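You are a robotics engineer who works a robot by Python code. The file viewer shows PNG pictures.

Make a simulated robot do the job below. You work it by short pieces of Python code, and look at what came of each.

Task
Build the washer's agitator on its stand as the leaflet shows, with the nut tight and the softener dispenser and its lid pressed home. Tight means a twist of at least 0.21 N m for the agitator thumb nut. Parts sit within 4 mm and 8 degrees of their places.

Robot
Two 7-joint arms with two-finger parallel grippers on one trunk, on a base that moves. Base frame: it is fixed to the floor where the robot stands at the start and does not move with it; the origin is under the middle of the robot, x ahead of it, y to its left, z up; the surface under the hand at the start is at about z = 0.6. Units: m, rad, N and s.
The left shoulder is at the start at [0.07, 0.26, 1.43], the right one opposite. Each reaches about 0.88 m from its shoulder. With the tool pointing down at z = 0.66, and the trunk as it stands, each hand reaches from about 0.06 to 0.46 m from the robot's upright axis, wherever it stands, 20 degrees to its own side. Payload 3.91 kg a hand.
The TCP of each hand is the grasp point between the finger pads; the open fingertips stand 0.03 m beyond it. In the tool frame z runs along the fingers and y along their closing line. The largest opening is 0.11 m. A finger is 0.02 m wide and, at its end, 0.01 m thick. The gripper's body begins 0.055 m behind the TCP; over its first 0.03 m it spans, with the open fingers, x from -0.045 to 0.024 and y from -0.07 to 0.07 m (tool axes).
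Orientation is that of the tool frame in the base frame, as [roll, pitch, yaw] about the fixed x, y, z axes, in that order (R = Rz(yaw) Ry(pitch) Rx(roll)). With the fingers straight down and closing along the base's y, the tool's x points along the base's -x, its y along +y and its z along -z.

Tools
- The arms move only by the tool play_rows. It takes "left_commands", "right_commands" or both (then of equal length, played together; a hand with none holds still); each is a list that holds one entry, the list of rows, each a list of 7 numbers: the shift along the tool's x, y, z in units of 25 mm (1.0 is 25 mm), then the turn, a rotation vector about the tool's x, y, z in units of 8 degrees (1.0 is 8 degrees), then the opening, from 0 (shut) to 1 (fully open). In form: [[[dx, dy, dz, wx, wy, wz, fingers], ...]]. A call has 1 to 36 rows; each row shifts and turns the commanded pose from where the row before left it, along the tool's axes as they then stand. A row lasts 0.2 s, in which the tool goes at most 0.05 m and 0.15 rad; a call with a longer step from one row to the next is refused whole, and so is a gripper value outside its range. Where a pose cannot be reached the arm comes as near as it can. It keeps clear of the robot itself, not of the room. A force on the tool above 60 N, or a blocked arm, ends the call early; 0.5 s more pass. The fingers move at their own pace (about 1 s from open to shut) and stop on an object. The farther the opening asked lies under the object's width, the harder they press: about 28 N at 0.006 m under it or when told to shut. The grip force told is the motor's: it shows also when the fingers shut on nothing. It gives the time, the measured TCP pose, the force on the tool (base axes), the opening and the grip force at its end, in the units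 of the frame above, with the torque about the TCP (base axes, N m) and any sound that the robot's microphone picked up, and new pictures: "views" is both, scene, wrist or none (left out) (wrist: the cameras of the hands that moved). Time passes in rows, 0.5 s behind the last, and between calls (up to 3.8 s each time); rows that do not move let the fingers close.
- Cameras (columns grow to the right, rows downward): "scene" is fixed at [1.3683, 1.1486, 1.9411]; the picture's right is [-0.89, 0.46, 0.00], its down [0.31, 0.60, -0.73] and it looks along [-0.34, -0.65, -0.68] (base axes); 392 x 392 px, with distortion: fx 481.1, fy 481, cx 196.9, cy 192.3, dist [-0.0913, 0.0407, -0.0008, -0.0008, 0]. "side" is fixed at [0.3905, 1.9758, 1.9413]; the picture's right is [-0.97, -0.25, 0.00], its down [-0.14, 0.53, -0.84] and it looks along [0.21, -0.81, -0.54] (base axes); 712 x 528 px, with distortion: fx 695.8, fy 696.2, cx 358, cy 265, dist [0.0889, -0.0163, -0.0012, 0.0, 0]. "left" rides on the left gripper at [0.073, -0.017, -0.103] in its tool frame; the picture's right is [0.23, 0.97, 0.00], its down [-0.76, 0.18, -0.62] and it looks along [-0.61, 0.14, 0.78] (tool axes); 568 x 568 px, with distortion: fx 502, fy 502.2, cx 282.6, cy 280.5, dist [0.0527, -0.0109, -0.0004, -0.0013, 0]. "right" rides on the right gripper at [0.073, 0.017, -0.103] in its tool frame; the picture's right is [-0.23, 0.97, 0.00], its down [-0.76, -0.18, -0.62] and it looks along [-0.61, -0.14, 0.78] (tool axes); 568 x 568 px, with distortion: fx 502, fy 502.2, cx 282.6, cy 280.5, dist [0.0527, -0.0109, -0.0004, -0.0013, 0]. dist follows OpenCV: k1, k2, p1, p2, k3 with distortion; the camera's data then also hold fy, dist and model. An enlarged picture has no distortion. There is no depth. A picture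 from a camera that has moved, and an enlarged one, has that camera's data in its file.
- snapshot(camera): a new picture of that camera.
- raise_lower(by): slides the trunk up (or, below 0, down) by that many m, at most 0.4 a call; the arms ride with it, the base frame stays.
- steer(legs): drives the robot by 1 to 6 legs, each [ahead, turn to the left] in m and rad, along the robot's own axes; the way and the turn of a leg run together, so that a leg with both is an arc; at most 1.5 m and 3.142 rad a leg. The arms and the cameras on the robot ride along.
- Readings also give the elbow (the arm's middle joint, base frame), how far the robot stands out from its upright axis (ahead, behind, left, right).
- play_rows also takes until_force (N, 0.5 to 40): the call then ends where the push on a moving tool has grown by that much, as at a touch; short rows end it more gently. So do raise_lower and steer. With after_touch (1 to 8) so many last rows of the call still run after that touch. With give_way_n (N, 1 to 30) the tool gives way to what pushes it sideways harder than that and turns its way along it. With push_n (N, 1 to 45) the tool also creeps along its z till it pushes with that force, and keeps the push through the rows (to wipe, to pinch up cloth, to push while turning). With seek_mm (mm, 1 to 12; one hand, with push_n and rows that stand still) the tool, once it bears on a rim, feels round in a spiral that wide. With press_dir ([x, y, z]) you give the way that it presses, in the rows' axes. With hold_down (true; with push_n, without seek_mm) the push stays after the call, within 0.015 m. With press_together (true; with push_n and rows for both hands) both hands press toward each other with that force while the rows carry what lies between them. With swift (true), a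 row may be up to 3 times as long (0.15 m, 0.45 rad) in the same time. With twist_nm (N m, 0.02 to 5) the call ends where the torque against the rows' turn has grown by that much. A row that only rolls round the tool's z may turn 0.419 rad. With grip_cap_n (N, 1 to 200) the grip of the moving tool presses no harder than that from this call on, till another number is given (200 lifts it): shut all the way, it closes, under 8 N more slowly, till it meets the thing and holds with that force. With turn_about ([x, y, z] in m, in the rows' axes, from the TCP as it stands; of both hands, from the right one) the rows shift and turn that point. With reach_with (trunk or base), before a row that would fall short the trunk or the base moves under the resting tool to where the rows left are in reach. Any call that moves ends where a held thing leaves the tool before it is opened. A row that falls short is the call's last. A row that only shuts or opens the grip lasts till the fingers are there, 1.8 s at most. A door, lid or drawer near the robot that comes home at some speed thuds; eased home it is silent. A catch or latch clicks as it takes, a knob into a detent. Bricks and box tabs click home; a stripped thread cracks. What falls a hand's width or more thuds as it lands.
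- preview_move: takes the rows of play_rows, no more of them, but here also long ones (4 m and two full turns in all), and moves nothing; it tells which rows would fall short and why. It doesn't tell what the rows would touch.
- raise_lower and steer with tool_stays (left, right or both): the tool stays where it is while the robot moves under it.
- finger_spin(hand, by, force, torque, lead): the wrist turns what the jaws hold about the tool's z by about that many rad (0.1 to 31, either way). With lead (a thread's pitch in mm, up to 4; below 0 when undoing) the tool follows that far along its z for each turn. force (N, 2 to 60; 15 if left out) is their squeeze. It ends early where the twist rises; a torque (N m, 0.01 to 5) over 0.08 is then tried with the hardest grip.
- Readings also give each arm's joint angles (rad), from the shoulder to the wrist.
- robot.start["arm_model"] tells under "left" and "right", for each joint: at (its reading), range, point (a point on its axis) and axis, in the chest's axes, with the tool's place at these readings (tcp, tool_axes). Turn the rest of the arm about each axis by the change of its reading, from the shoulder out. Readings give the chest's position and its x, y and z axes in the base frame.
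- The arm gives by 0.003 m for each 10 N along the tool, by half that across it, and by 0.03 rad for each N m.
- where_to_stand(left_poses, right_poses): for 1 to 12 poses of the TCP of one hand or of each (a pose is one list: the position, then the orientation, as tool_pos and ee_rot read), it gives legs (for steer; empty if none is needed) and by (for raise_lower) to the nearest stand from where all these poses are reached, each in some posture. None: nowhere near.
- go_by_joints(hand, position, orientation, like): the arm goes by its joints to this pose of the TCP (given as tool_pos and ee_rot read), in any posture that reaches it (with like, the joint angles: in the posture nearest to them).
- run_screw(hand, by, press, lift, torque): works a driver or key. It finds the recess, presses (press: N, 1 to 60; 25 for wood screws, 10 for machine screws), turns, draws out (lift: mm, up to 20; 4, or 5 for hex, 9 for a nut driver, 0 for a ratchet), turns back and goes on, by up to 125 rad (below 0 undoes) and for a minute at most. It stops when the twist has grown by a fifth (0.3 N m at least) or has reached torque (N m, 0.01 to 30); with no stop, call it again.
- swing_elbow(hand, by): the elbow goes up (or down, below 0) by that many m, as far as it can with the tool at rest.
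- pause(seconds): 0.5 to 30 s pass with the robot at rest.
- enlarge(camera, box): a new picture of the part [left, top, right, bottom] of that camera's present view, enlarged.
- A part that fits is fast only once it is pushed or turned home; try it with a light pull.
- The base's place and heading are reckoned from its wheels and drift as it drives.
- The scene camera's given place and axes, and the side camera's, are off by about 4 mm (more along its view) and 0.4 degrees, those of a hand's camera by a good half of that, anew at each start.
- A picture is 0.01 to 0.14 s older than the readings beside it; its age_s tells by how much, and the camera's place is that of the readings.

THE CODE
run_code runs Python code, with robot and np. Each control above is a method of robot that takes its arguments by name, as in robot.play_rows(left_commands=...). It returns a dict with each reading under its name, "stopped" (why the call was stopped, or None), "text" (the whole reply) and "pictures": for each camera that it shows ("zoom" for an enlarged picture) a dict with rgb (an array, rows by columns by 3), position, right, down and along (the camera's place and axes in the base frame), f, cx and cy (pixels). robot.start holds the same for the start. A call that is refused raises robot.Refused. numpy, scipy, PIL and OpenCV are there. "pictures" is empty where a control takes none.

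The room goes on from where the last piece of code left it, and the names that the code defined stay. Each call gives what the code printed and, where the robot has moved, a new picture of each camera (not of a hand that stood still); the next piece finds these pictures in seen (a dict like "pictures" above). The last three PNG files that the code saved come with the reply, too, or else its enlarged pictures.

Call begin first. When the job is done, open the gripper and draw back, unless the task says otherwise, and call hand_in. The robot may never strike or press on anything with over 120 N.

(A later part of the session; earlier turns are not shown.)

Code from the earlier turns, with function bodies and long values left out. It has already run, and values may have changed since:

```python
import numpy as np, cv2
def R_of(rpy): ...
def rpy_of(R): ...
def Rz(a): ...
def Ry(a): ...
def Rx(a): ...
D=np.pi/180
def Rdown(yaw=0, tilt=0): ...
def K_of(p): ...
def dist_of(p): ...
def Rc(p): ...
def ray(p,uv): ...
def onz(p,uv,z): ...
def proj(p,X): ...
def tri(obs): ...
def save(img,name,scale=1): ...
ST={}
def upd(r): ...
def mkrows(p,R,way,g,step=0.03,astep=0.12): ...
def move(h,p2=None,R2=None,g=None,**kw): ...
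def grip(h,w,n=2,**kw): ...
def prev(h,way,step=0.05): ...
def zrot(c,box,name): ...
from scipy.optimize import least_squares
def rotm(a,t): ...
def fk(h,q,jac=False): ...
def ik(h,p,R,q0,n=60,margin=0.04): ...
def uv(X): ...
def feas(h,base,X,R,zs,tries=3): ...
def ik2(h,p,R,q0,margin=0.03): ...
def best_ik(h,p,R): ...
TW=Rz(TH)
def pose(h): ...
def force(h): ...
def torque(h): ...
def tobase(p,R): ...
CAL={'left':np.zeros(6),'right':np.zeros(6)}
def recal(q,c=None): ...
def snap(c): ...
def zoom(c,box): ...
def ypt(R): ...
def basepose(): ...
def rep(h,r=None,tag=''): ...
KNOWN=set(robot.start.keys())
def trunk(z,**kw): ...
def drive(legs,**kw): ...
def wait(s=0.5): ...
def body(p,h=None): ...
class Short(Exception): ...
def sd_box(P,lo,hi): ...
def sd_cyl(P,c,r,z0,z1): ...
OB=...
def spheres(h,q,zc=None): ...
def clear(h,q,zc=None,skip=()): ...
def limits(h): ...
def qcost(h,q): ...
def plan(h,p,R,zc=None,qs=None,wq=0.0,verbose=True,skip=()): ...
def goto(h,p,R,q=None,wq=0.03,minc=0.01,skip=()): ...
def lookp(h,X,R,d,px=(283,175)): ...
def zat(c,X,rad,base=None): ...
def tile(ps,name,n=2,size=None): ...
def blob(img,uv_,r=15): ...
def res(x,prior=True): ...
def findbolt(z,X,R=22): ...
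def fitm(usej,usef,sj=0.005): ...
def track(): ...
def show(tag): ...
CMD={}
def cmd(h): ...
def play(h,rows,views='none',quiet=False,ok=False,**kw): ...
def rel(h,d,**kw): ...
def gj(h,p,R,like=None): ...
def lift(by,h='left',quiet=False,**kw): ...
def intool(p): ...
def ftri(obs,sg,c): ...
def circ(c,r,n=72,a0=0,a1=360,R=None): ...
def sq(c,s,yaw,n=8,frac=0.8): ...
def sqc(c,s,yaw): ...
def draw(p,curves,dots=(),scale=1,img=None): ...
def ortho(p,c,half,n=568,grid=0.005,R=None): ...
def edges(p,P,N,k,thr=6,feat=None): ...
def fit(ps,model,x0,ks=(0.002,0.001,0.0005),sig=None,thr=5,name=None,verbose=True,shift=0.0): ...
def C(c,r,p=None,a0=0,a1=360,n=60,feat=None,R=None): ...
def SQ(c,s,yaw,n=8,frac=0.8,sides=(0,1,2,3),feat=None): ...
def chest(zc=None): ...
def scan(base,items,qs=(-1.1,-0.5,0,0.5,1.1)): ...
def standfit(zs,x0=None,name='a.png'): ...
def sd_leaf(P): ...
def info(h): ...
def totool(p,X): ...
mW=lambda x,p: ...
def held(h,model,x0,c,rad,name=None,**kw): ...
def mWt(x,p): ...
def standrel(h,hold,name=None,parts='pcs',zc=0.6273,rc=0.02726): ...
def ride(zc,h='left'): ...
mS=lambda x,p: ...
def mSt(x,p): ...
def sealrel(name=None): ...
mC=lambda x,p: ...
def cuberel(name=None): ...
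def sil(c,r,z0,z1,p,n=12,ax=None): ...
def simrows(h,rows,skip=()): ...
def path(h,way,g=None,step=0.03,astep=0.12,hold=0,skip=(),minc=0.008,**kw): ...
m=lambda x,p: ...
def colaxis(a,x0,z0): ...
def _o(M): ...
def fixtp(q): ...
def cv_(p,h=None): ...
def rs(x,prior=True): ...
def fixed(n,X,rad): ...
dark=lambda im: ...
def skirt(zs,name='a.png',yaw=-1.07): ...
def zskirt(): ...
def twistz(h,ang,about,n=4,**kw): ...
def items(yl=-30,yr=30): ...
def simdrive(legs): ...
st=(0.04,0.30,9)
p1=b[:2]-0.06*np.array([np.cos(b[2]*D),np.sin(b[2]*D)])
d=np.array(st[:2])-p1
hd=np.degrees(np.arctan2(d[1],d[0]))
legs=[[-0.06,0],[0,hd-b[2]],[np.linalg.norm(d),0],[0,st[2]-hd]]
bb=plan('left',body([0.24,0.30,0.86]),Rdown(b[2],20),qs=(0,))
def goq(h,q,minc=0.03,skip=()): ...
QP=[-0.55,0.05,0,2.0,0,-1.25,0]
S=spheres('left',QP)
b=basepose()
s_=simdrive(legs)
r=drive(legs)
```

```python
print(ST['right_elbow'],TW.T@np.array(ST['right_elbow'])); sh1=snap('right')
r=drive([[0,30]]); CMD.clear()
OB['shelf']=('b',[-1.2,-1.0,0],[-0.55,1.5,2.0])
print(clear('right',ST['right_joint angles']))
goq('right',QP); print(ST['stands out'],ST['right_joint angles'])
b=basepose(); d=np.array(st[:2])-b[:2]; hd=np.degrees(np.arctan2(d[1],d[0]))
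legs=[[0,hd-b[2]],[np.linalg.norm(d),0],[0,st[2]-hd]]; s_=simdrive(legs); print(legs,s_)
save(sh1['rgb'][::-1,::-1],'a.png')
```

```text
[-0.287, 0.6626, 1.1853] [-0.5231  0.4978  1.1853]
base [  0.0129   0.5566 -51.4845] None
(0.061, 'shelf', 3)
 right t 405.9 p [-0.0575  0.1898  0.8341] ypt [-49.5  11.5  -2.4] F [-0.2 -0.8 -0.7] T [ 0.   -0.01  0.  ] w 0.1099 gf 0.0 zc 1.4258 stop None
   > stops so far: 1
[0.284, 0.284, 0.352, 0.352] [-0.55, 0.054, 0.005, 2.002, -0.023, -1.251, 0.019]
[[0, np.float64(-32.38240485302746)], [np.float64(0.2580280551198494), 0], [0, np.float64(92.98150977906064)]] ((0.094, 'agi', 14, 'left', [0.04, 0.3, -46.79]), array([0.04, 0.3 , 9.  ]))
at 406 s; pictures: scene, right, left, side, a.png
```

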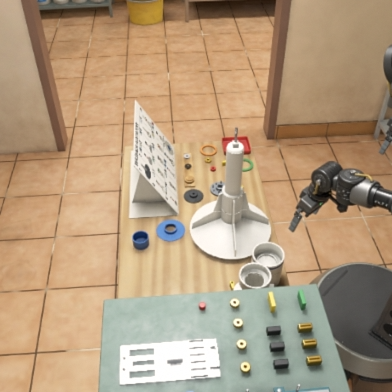

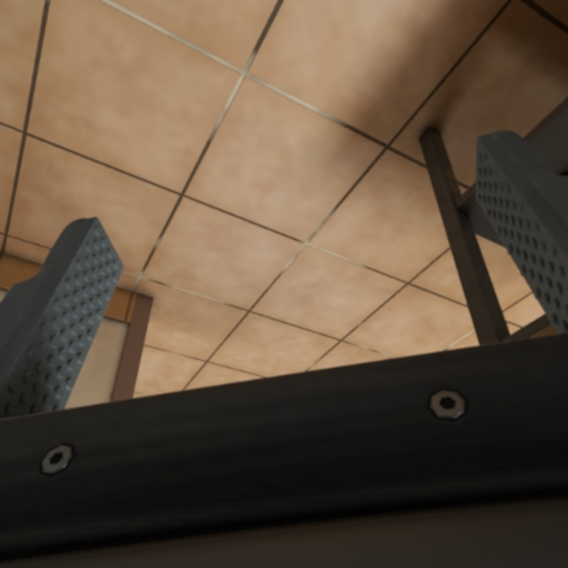

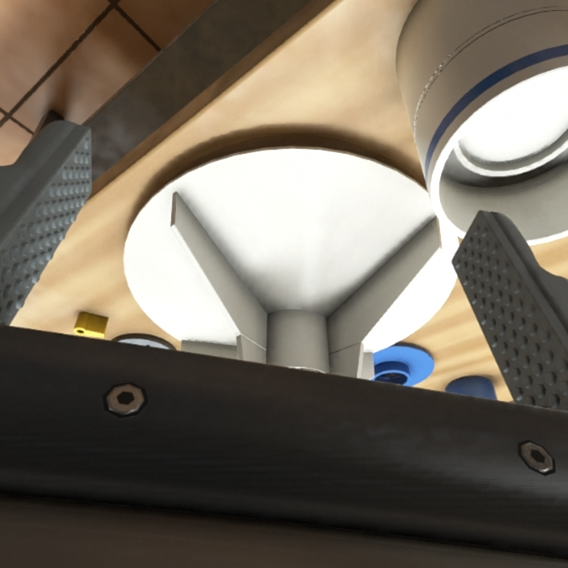

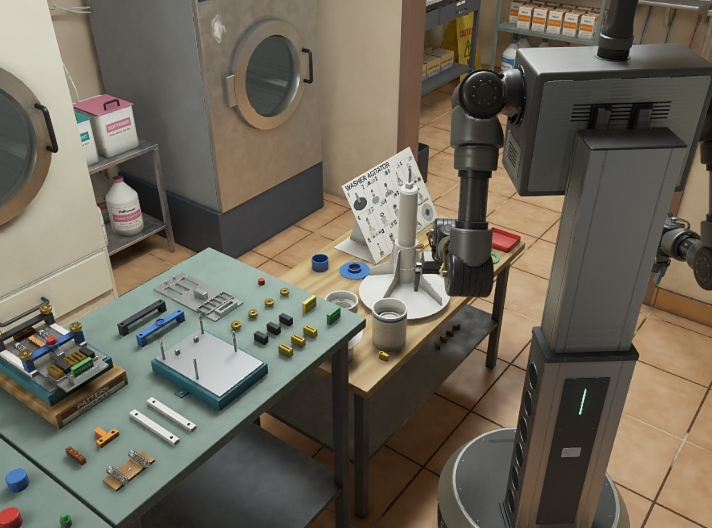

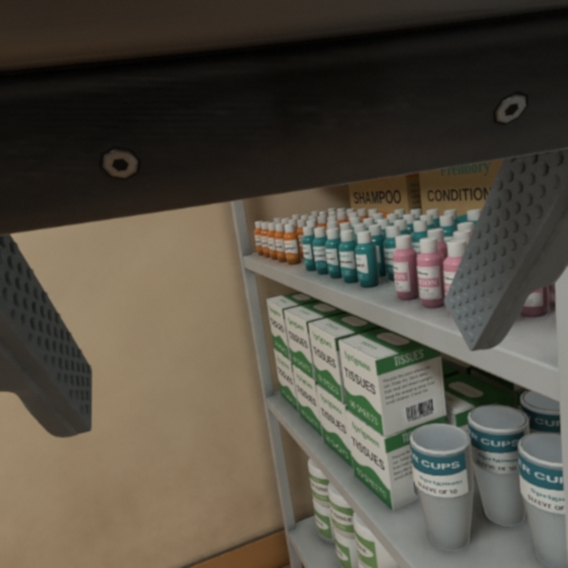

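```python
for u in [(272,8),(300,165),(325,310)]:
    d=ray(sh1,u); t_=(-0.93-sh1['position'][1])/d[1]; print(sh1['position']+d*t_)
print(sh1['position'],ray(sh1,(5,210)))
r=drive(legs); CMD.clear(); rep('left',r); rep('right')
```

```text
[-0.6713 -0.93    0.0007]
[-0.665  -0.93    0.4791]
[-0.6627 -0.93    0.8704]
[-0.3106  0.2567  1.0489] [-0.7102 -0.5987 -0.3705]
base [ 0.0367  0.2927 10.223 ] None
 left t 413.2 p [0.2254 0.6138 0.8313] ypt [ 8.1 11.6  2.6] F [-1.2  0.2  0. ] T [-0.03  0.07  0.  ] w 0.1099 gf 0.0 zc 1.427 stop None
   > stops so far: 1
 right t 413.2 p [0.3243 0.0605 0.8325] ypt [12.1 11.6 -2.3] F [-0.   0.1  0.2] T [-0.01 -0.   -0.06] w 0.1099 gf 0.1 zc 1.427 stop None
at 413 s; pictures: scene, right, left, side
```

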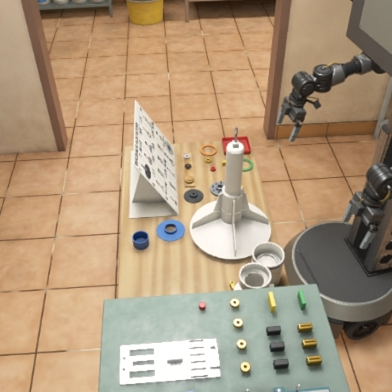

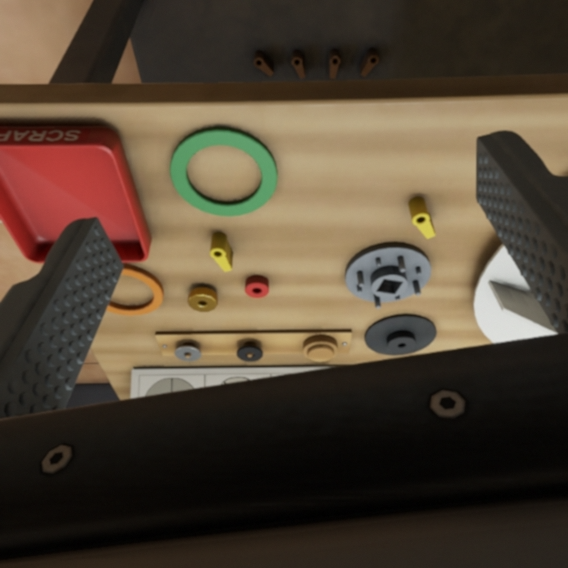

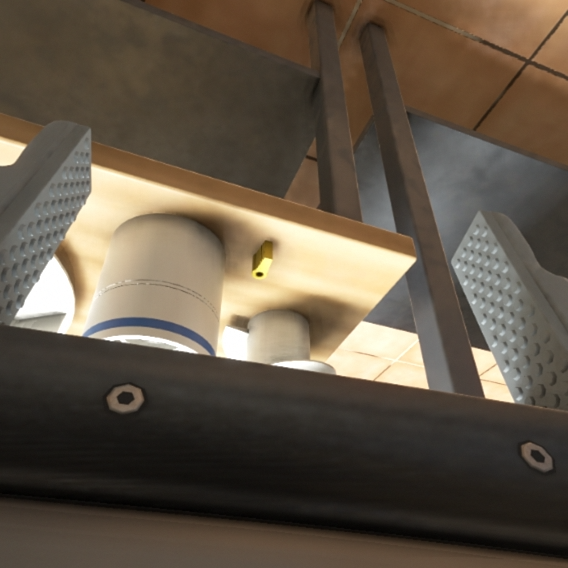

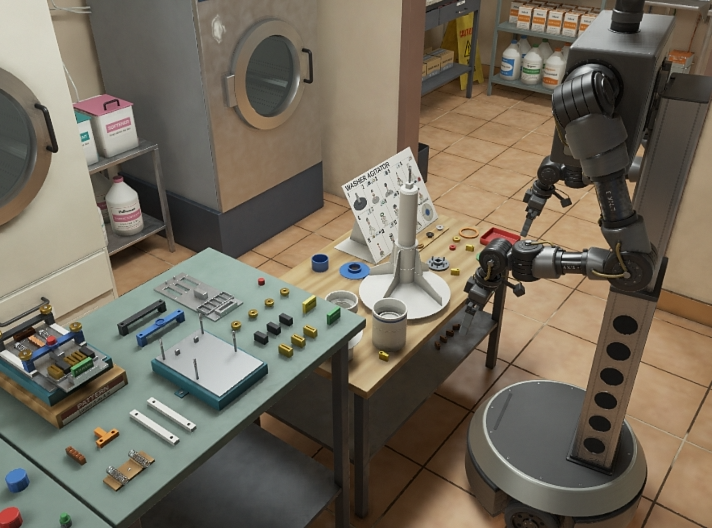

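```python
OB['shelf']=('b',[-1.2,-1.0,0],[-0.55,1.5,2.0])
move('right',[0.48,0.06,0.82],Rdown(10,0)); lift(1.33-ST['chest position'][2],'right'); info('right'); info('left')
move('right',[0.53,0.04,0.70],Rdown(10,0)); wait()
FZR=[]
for w in (0.035,0.11):
    grip('right',w,3,quiet=True); a=snap('right'); t=intool(a)
    for sg in(-1,1):
        u=proj(t,np.array([0,sg*w/2,0.028])); FZR.append(zoom('right',[u[0]-50,u[1]-50,u[0]+50,u[1]+50]))
tile(FZR,'a.png')
```

```text
right t 414.9 p [0.4806 0.0593 0.8204] ypt [10.1 -0.1 -0. ] F [ 0.3 -0.4 -0.4] T [ 0.02 -0.01  0.02] w 0.1099 gf 0.0 zc 1.427 stop None
   > stops so far: 1
 right t 416.6 p [0.4787 0.0601 0.7249] ypt [10.1 -0.  -0. ] F [ 0.1 -0.6  0.3] T [-0.    0.03  0.02] w 0.1099 gf 0.0 zc 1.3281 stop None
   > stops so far: 1
   q [-0.033, -0.002, 0.171, 1.59, -0.117, -1.559, -0.058] (0.163, 'agi2', 14)
   q [-0.55, 0.065, -0.009, 1.998, -0.009, -1.246, 0.026] (0.203, 'disp', 10)
 right t 417.5 p [0.5296 0.0383 0.7025] ypt [10.1 -0.1  0. ] F [-0.1  0.1  0.6] T [-0.03 -0.   -0.03] w 0.1099 gf 0.1 zc 1.3281 stop None
   > stops so far: 1
at 421 s; pictures: scene, right, left, side, a.png
```

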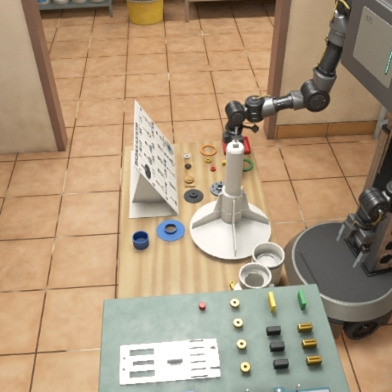

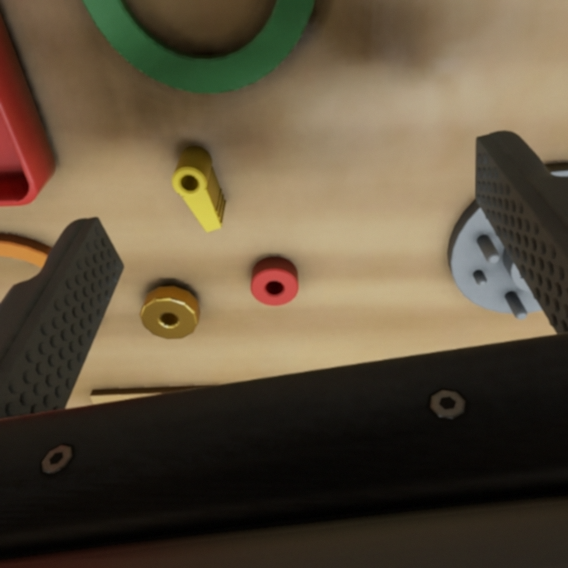

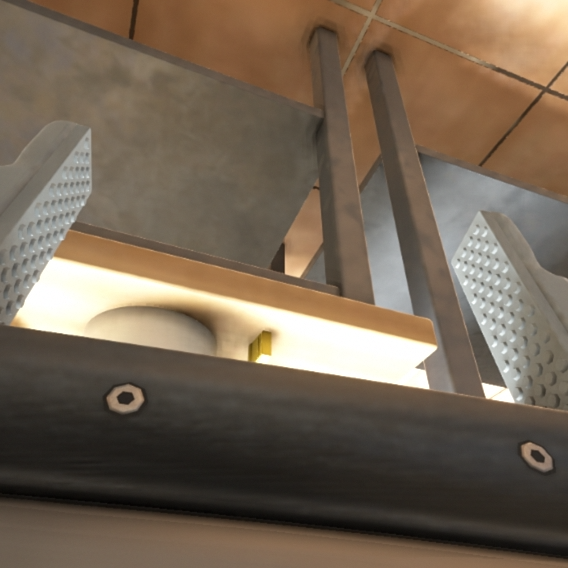

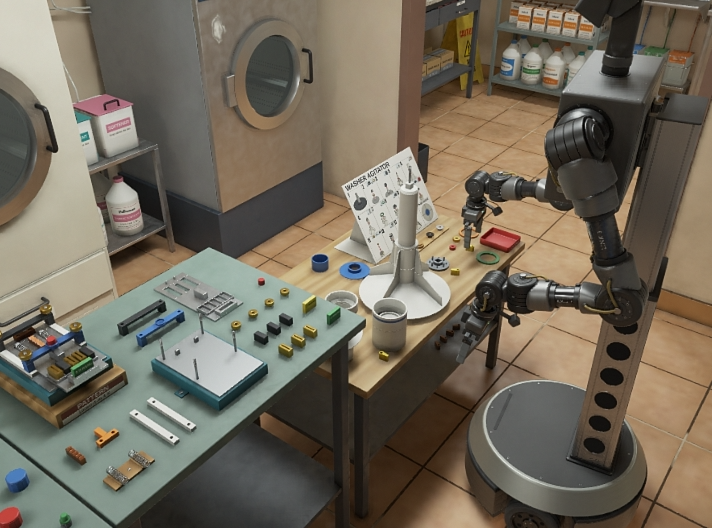

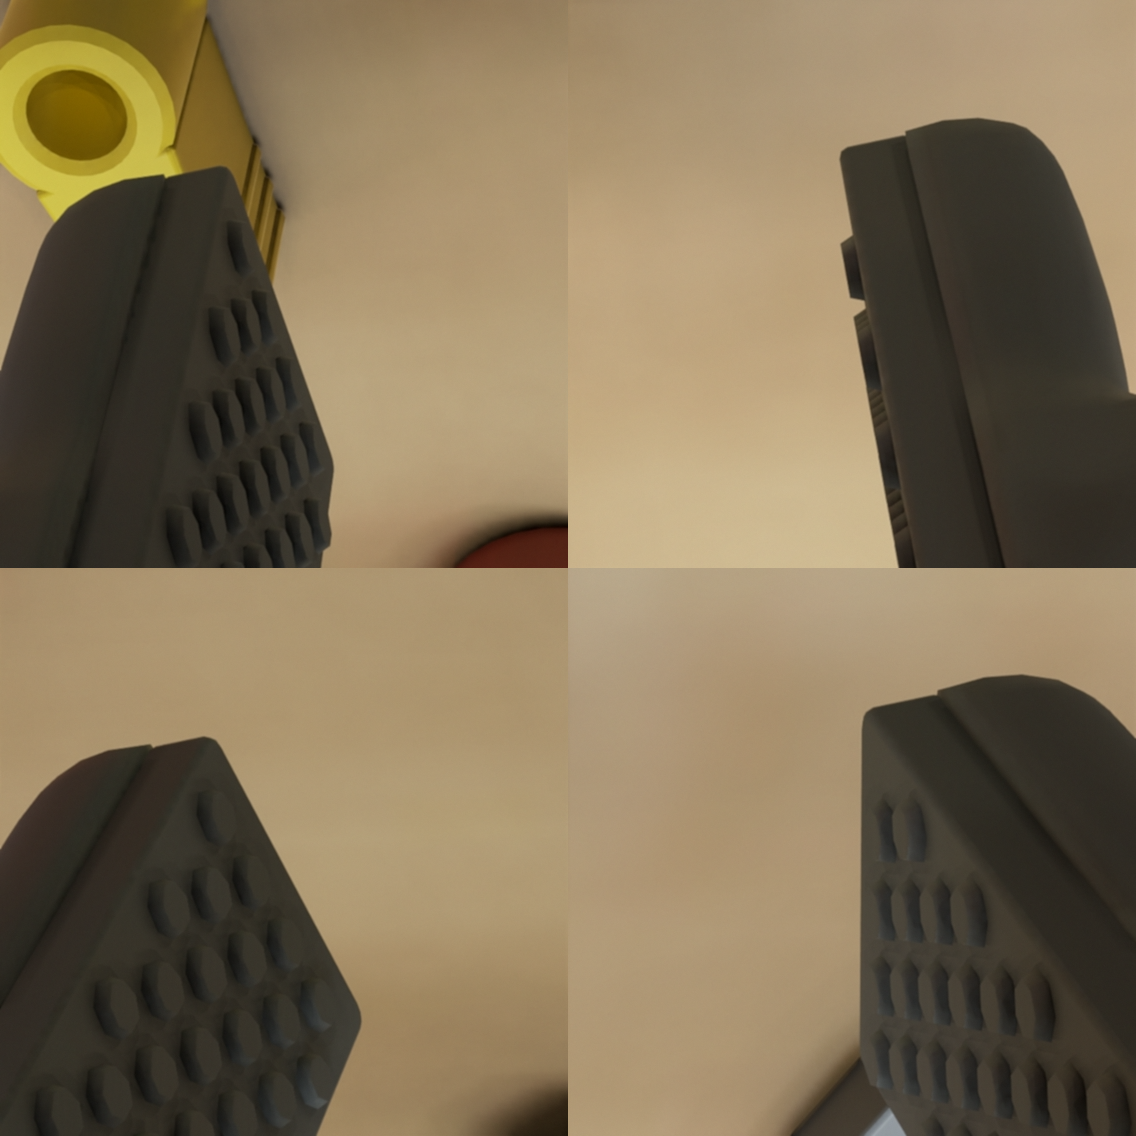

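```python
KNOWN.add('stops so far')
FCR=[(FZR[0],-1,1,(227,165)),(FZR[0],-1,-1,(334,462)),(FZR[1],1,1,(271,150)),(FZR[2],-1,1,(213,167)),(FZR[2],-1,-1,(364,451)),(FZR[3],1,1,(295,143)),(FZR[3],1,-1,(292,502))]
def rs0(c):
    fo=[]
    for z,sy,sx,u in FCR:
        recal(z,c); fo+=list((proj(intool(z),np.array([sx*0.0097,sy*(z['w']/2+0.0006),0.0293]))-u)*0.15/z['f']*1000)
    return np.r_[np.array(fo)/0.1,c[:3]/0.003,c[3:]/0.004]
s=least_squares(rs0,np.zeros(6),x_scale=0.001); print(s.x,np.round(s.fun[:14]*0.1,2)); CAL['right']=s.x.copy()
recal(a); PTS=np.array([onz(a,(274.5,288),0.611),onz(a,(169,320),0.613),onz(a,(189,183),0.622)]); print(PTS)
Xs=PTS.mean(0); RV=[]
for y,t,d in [(10,0,0.21),(10,20,0.24),(50,0,0.21),(95,-5,0.21),(130,-8,0.22),(130,-5,0.33),(70,0,0.34),(10,0,0.36),(10,-15,0.28),(-40,0,0.34),(-90,-5,0.33),(-90,-8,0.21),(-40,0,0.21)]:
    R=Rdown(y,t); p=lookp('right',Xs,R,d)
    try: move('right',p,R,quiet=True)
    except Short as ex: print('skip',y,t,d,ex); continue
    wait(0.5); RV.append(zat('right',Xs,0.065))
print(len(RV)); info('right'); tile([draw(z,[PTS]) for z in RV],'a.png',n=4,size=284)
```

```text
[ 0.002   0.0005  0.0013  0.0045  0.0016 -0.0031] [ 0.2  -0.05  0.12  0.27 -0.22  0.1  -0.07 -0.08 -0.09 -0.07  0.03  0.15  0.04 -0.32]
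[[ 0.6115  0.031   0.611 ]
 [ 0.6286 -0.0247  0.613 ]
 [ 0.5468  0.0011  0.622 ]]
 right t 438.9 p [ 0.5175 -0.0079  0.831 ] ypt [23.  -0.  -0.4] F [-0.1 -0.4  1.3] T [-0.01 -0.02  0.  ] w 0.1098 gf 0.0 zc 1.3278 stop None
   > right hand out of reach, approached as far as the arm can: row 8 (row 8: the arm would meet the robot's body; short by 0.01 m and 0.122 rad)
skip 10 0 0.36 fell short
 right t 439.2 p [ 0.5177 -0.0075  0.8308] ypt [23.1 -0.  -0.4] F [-0.5  0.1  1.2] T [ 0.02 -0.02  0.  ] w 0.1098 gf 0.2 zc 1.3278 stop None
   > right hand out of reach, approached as far as the arm can: row 1 (row 1: the arm would meet the robot's body; short by 0.023 m and 0.087 rad)
skip 10 -15 0.28 fell short
 right t 439.5 p [ 0.5177 -0.0075  0.8309] ypt [23.1 -0.  -0.4] F [-0.2  0.   0.2] T [-0.04  0.01  0.01] w 0.1098 gf 0.0 zc 1.3278 stop None
   > right hand out of reach, approached as far as the arm can: row 1 (row 1: the arm would meet the robot's body; short by 0.008 m and 0.105 rad)
skip -40 0 0.34 fell short
 right t 439.8 p [ 0.5178 -0.0075  0.8309] ypt [23.1 -0.  -0.4] F [ 0.4 -0.5  0.2] T [-0.01  0.03 -0.02] w 0.1098 gf 0.1 zc 1.3278 stop None
   > right hand out of reach, approached as far as the arm can: row 1 (row 1: the arm would meet the robot's body; short by 0.007 m and 0.122 rad)
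skip -90 -5 0.33 fell short
 right t 440.1 p [ 0.5178 -0.0075  0.8309] ypt [23.1 -0.  -0.4] F [ 0.3 -0.7  0.2] T [ 0.04 -0.03 -0.02] w 0.1098 gf 0.1 zc 1.3278 stop None
   > right hand out of reach, approached as far as the arm can: row 1 (row 1: the arm would meet the robot's body; short by 0.009 m and 0.122 rad)
skip -90 -8 0.21 fell short
 right t 440.8 p [ 0.5173 -0.0081  0.8281] ypt [22.7  0.1 -0.3] F [ 0.8  0.4 -0.3] T [-0.01 -0.    0.02] w 0.1098 gf 0.0 zc 1.3278 stop None
   > right hand out of reach, approached as far as the arm can: row 1 (row 1: the arm would meet the robot's body; short by 0.014 m and 0.105 rad)
skip -40 0 0.21 fell short
7
   q [0.075, 0.195, 0.026, 1.765, 0.614, -1.902, -0.85] (0.265, 'agi3', 14)
at 441 s; pictures: scene, right, side, a.png
```

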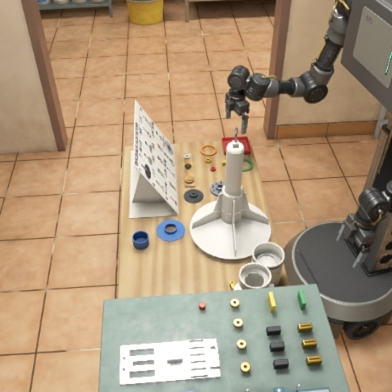

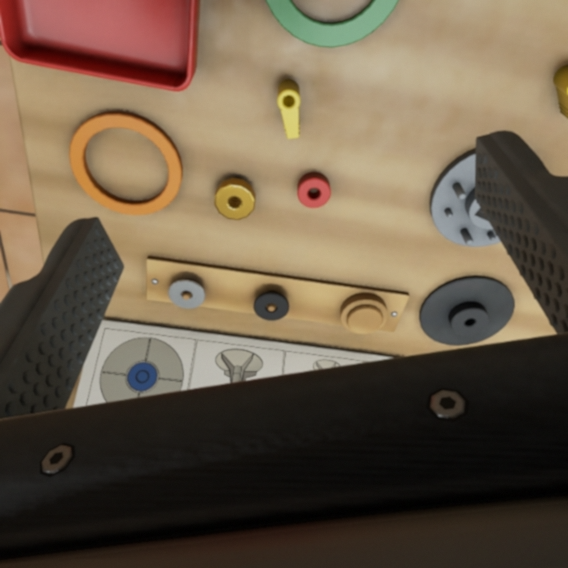

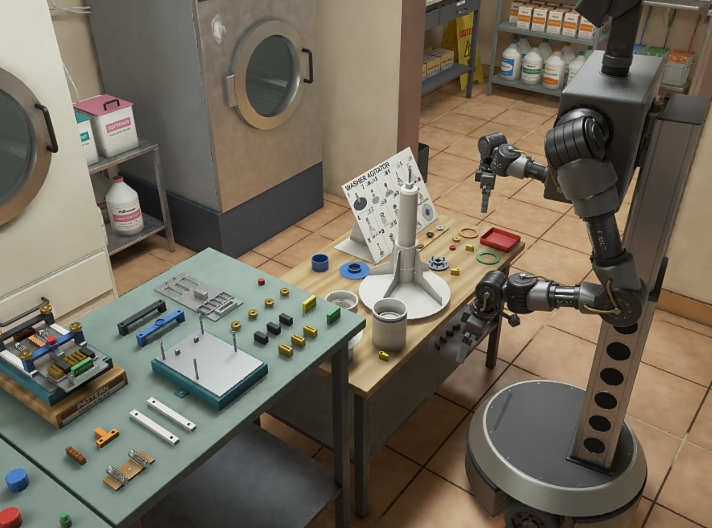

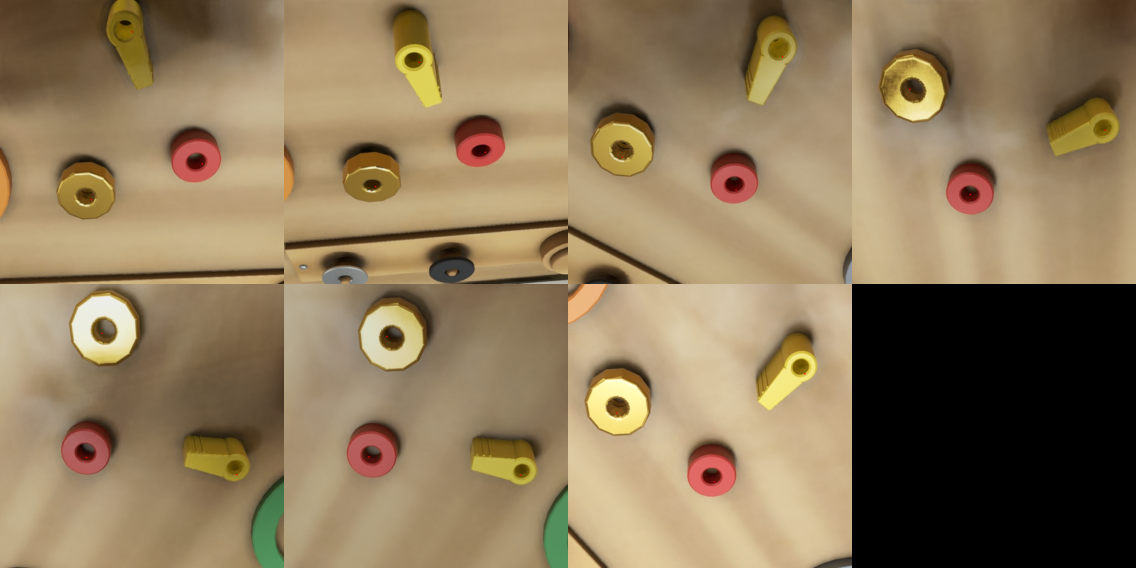

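```python
move('right',[0.53,-0.0075,0.80],Rdown(23,10),ok=True); info('right')
ride(1.39,'right')
for y,t,d in [(10,0,0.36),(10,-12,0.30),(-40,0,0.34),(-90,-5,0.33),(-90,-5,0.25),(-40,0,0.24)]:
    R=Rdown(y,t); p=lookp('right',Xs,R,d)
    try: move('right',p,R,quiet=True)
    except Short as ex: print('skip',y,t,d,ex); continue
    wait(0.5); RV.append(zat('right',Xs,0.065))
print(len(RV)); info('right')
redf=lambda im:-(im[...,0]-im[...,1]*1.3)
m=lambda x,p:[C(x[:3],x[3],p,90,270,feat=redf),C([x[0],x[1],x[4]],x[3],p,-70,70,feat=redf)]
x=fit(RV,m,[0.6105,0.031,0.611,0.0105,0.6005],ks=(0.002,0.001,0.0005),shift=0.001,name='a.png')
```

```text
right t 441.8 p [ 0.53   -0.0068  0.8009] ypt [23.2  9.7  0.1] F [-0.4  0.3 -0.4] T [-0.01  0.01 -0.03] w 0.1098 gf 0.1 zc 1.3278 stop None
   q [0.08, -0.005, 0.276, 1.719, 0.623, -1.669, -1.124] (0.241, 'table', 11)
 right t 443.4 p [ 0.5314 -0.0073  0.8001] ypt [23.2  9.8  0.3] F [-0.2 -0.1  0.4] T [-0.02  0.01  0.  ] w 0.1098 gf 0.1 zc 1.39 stop None
   q [0.143, -0.129, 0.48, 1.522, 0.56, -1.443, -1.267] (0.242, 'table', 11)
13
   q [0.374, -0.065, 0.398, 0.913, 0.546, -1.19, 0.007] (0.171, 'table', 10)
fit [0.61119, 0.02963, 0.61244, 0.01173, 0.60196] n 1336 med 0.023 mm inl 0.97 shifts [[1.7, 1.5], [1.0, 1.6], [-0.2, -2.3], [0.2, -0.3], [1.1, 1.9], [0.3, -3.1], [0.8, -2.5], [0.5, 2.1], [0.1, -1.6], [-0.2, 2.3], [0.1, -0.0], [0.2, -0.3], [0.5, 0.2]]
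at 457 s; pictures: scene, right, left, side, a.png
```

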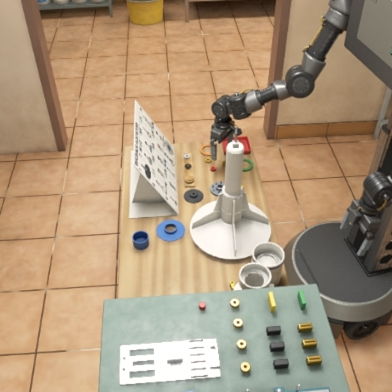

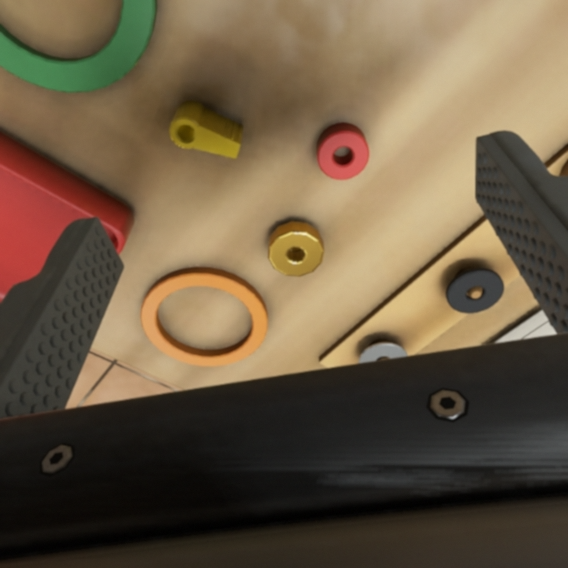

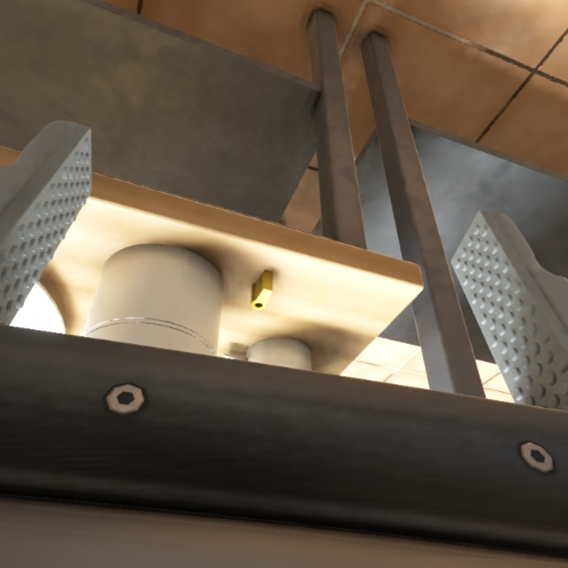

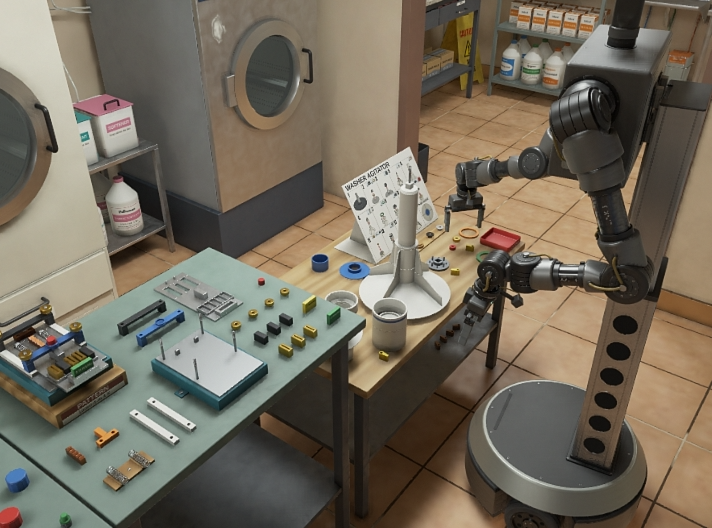

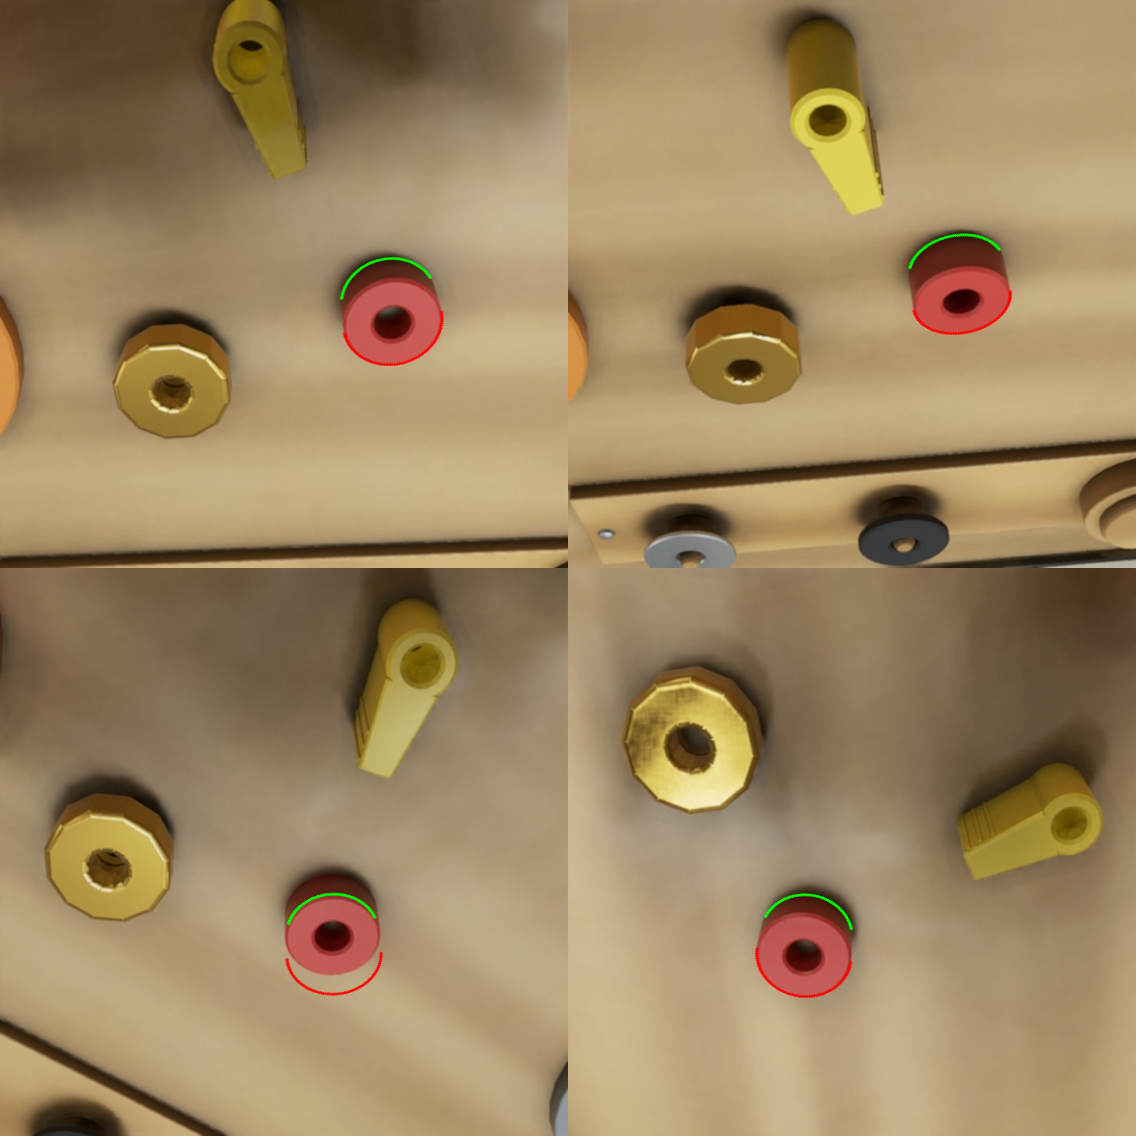

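```python
mR=lambda x,p:[C(x[:3],0.01173,p,90,270,feat=redf),C([x[0],x[1],x[2]-0.0105],0.01173,p,-70,70,feat=redf)]
RO=[]
for z in RV:
    im=z['rgb'].astype(float); mk=((im[...,0]>1.6*im[...,1])&(im[...,0]>70)&(im[...,2]>0.6*im[...,1])).astype(np.uint8)
    n,lab,stt,cen=cv2.connectedComponentsWithStats(mk); u0=proj(z,np.array([0.611,0.03,0.607]))
    k=1+np.argmin([np.linalg.norm(cen[i]-u0)+(1000 if stt[i,4]<1000 else 0) for i in range(1,n)])
    X=onz(z,cen[k],0.607); x=fit([z],mR,[X[0],X[1],0.6115],sig=[1,1,1e-5],ks=(0.0015,0.0007,0.0004),verbose=False); RO.append((z,proj(z,x)))
def rs1(x):
    c=x[:6]; out=[]
    for z,u in RO:
        recal(z,c); out+=list((proj(z,x[6:9])-u)*np.linalg.norm(x[6:9]-z['position'])/z['f']*1000/0.7)
    return np.r_[out,rs0(c),(x[8]-0.611)/0.001]
s=least_squares(rs1,np.r_[CAL['right'],0.611,0.03,0.611],x_scale=0.001); print(s.x); print(np.round(s.fun[:26]*0.7,1),np.round(s.fun[26:40]*0.1,2)); print(np.sqrt(np.diag(np.linalg.inv(s.jac.T@s.jac))))
print([z['w'] for z in FZR])
```

```text
[ 0.0024  0.0004  0.0015  0.0042 -0.0011 -0.0032  0.6111  0.0292  0.6107]
[ 1.1  0.3  0.2 -0.1 -0.3  1.3  0.3 -1.8  1.5  0.8 -0.2 -1.   0.4  0.5 -0.1  0.7 -0.2 -0.2 -0.7  1.4 -0.1 -0.7  0.1 -0.7 -0.1 -0.6] [ 0.19 -0.04  0.12  0.25 -0.22  0.11 -0.09 -0.07 -0.1  -0.08  0.03  0.16  0.02 -0.34]
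[0.0003 0.0002 0.0002 0.0013 0.0019 0.001  0.0002 0.0002 0.0006]
[0.0347, 0.0347, 0.1098, 0.1098]
at 457 s; pictures: none, as the robot has not moved
```

```python
CAL['right']=s.x[:6].copy()
Xo=np.array([0.615,-0.10,0.606]); V=[];A=[]
for y,t,d in [(10,0,0.27),(85,10,0.26)]:
    R=Rdown(y,t); move('right',lookp('right',Xo,R,d),R); wait(); a=snap('right'); A.append(a); V.append(zat('right',Xo,0.06,a))
info('right')
m=lambda x,p:[C(x[:3],x[3],p,90,270),C(x[:3],x[4],p,-70,70),C([x[0],x[1],x[5]],x[3],p,-70,70),C([x[0],x[1],x[5]],x[4],p,120,240)]
tile(V+A,'a.png')
```

```text
right t 458.6 p [ 0.5697 -0.0958  0.7446] ypt [10.1 -0.5  0.2] F [-0.1 -0.4 -0.4] T [-0.    0.01 -0.02] w 0.1098 gf 0.1 zc 1.3916 stop None
 right t 462.4 p [ 0.598  -0.1547  0.728 ] ypt [79.2  9.6  0.5] F [ 0.3  0.1 -0.1] T [-0.    0.01  0.  ] w 0.1098 gf 0.1 zc 1.3903 stop None
   > right hand out of reach, approached as far as the arm can: row 11 (row 11: the arm is stretched; short by 0.007 m and 0.105 rad)
Traceback (most recent call last):
  File "code90", line 5, in <module>
    R=Rdown(y,t); move('right',lookp('right',Xo,R,d),R); wait(); a=snap('right'); A.append(a); V.append(zat('right',Xo,0.06,a))
                  ~~~~^^^^^^^^^^^^^^^^^^^^^^^^^^^^^^^^^
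Short: fell short
at 462 s; pictures: scene, right, side, 677_zoom.png
```

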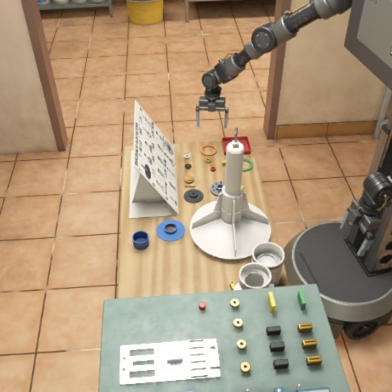

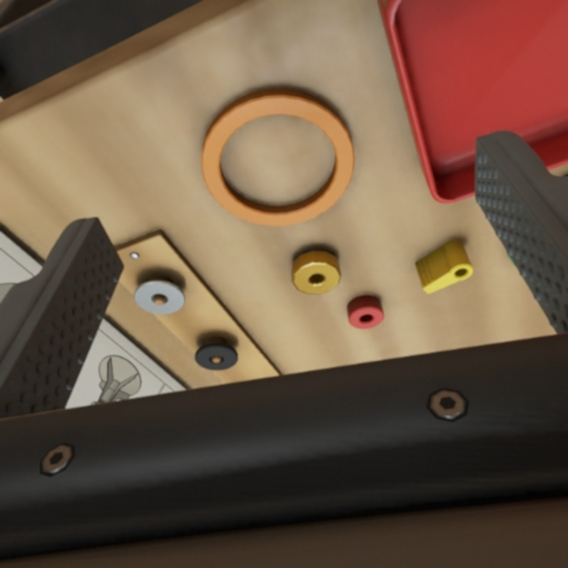

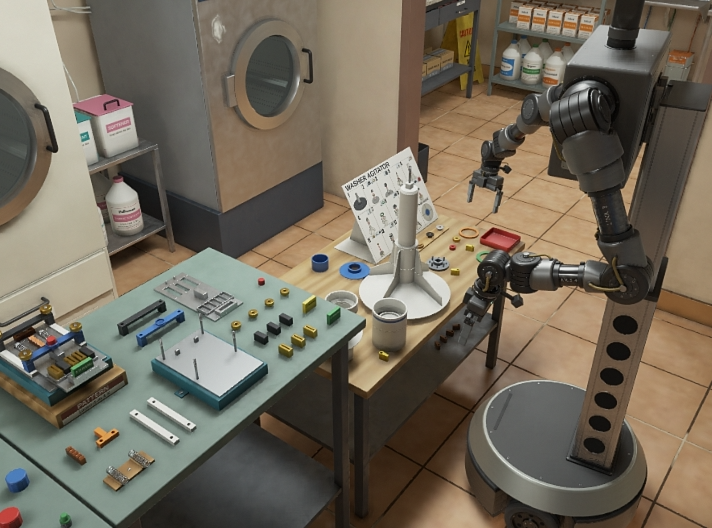

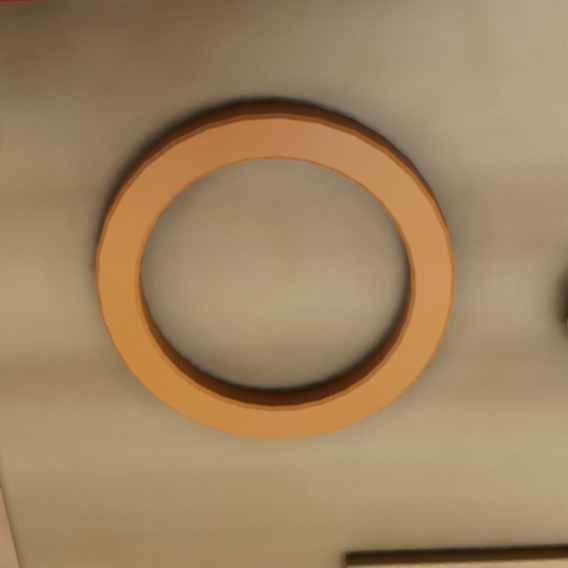

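```python
wait(); a=snap('right'); A.append(a); V.append(zat('right',Xo,0.06,a))
orf=lambda im:-(im[...,0]-im[...,2]); orfi=lambda im:(im[...,0]-im[...,2])
m=lambda x,p:[C(x[:3],x[3],p,90,270,feat=orf),C(x[:3],x[4],p,-70,70,feat=orfi),C([x[0],x[1],x[5]],x[3],p,-70,70,feat=lambda im:im[...,1]),C([x[0],x[1],x[5]],x[4],p,120,240,feat=lambda im:-im[...,1])]
X=onz(V[0],(275,277),0.607)
x=fit(V,m,[*X,0.038,0.029,0.600],ks=(0.002,0.001,0.0005),shift=0.0007,name='a.png'); OR=x.copy()
print('table edge',onz(a,(0,121),0.6),onz(a,(255,0),0.6))
print('tray',onz(a,(380,15),0.622),onz(a,(433,196),0.622),onz(a,(568,160),0.622))
for y in (80,90):
  for zc in (1.0,1.05,1.1): plan('right',[OR[0],OR[1]-0.02,0.625],Rdown(y,58),zc,skip=['table'])
```

```text
fit [0.61703, -0.10349, 0.60629, 0.03827, 0.02865, 0.59902] n 476 med 0.101 mm inl 0.86 shifts [[-1.0, 0.5], [-0.4, -0.4]]
table edge [ 0.7236 -0.1752  0.6   ] [ 0.5953 -0.1739  0.6   ]
tray [ 0.553  -0.1575  0.622 ] [ 0.551  -0.0654  0.622 ] [ 0.4902 -0.059   0.622 ]
plan right zc 1.0 cost 0.06 [ 1.26  1.2  -2.08  1.14 -0.04  1.06  0.9 ] (0.116, 'leaf', 11)
plan right zc 1.05 cost 0.03 [ 1.04  1.11 -1.89  0.97 -0.07  1.1   0.82] (0.115, 'leaf', 11)
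plan right zc 1.1 cost 0.04 [ 0.88  0.98 -1.81  0.73 -0.    1.19  0.82] (0.115, 'leaf', 11)
plan right zc 1.0 cost 0.09 [ 1.23  1.07 -1.92  0.9  -0.63  1.25  0.36] (0.102, 'leaf', 11)
plan right zc 1.05 cost 0.06 [ 1.1   0.99 -1.97  0.77 -0.3   1.31  0.56] (0.102, 'leaf', 11)
plan right zc 1.1 cost 0.13 [ 0.9   0.83 -1.92  0.44 -0.    1.46  0.75] (0.102, 'leaf', 11)
at 463 s; pictures: scene, side, a.png
```

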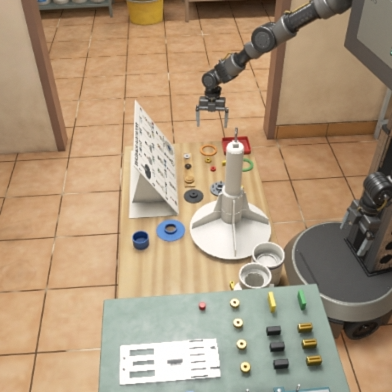

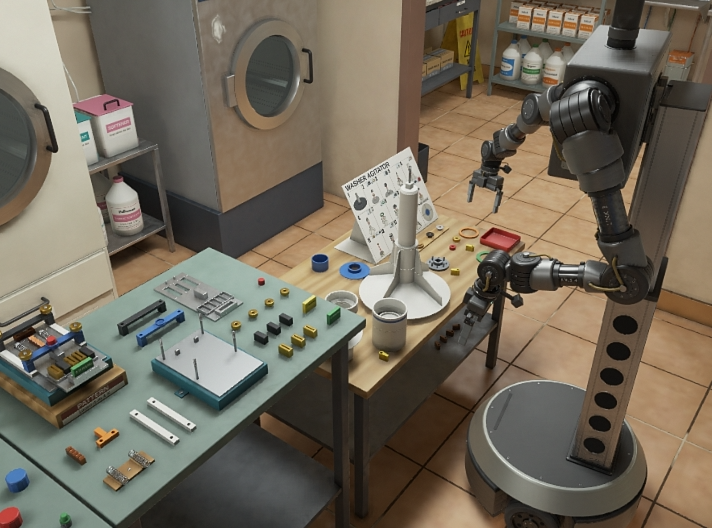

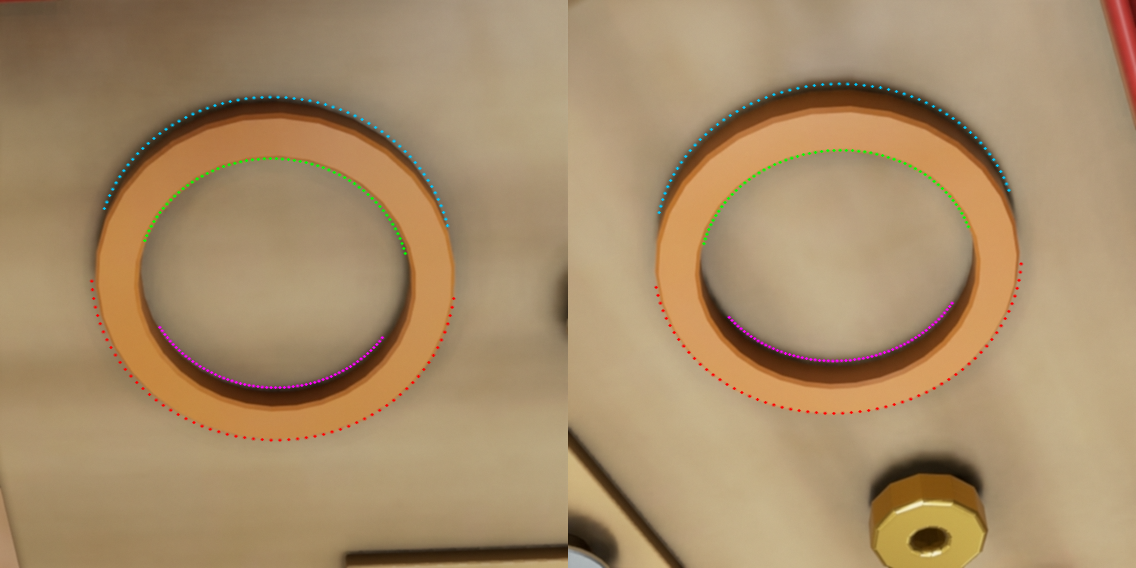

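```python
OB['table']=('b',[0.42,-0.174,0.2],[1.0,0.80,0.60]); OB['tray']=('b',[0.42,-0.17,0.6],[0.556,-0.055,0.625])
Ro=Rdown(95,60)
move('right',[0.56,-0.14,0.82],Rdown(70,15)); 
H1=np.array([0.617,-0.135,0.99]); b=plan('right',H1,Ro)
goto('right',H1,Ro,q=b[1],minc=0.04); grip('right',0.085,1,quiet=True)
lift(-0.29,'right'); info('right'); info('left')
ride(1.07,'right'); wait()
a=snap('right')
```

```text
right t 465.1 p [ 0.5584 -0.1408  0.8189] ypt [69.8 14.8  0. ] F [-0.2 -0.5  0.9] T [-0.01 -0.02  0.01] w 0.1098 gf 0.1 zc 1.3901 stop None
plan right zc None cost 0.12 [ 1.14  0.98 -2.11  0.7  -0.    1.47  0.77] (0.285, 'leaf', 11)
 right t 470.4 p [ 0.6174 -0.136   0.9894] ypt [94.7 59.9  0.1] F [-0.6 -0.4  0.1] T [-0.02 -0.05 -0.01] w 0.1098 gf 0.1 zc 1.3926 stop None
 right t 475.3 p [ 0.6175 -0.1358  0.7002] ypt [94.5 60.   0.3] F [0.2 0.4 0.1] T [ 0.05  0.02 -0.02] w 0.0846 gf 0.1 zc 1.1018 stop None
   q [1.136, 0.977, -2.1, 0.695, -0.021, 1.468, 0.757] (0.094, 'tray', 15)
   q [-0.55, 0.068, -0.014, 1.997, -0.007, -1.243, 0.03] (0.154, 'table', 10)
 right t 476.6 p [ 0.6169 -0.1356  0.7003] ypt [94.5 60.   0.3] F [-0.   0.3 -0.2] T [0.01 0.01 0.  ] w 0.0846 gf 0.1 zc 1.0683 stop None
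   q [1.283, 1.047, -2.192, 0.845, -0.077, 1.417, 0.744] (0.093, 'tray', 15)
at 477 s; pictures: scene, right, left, side
```

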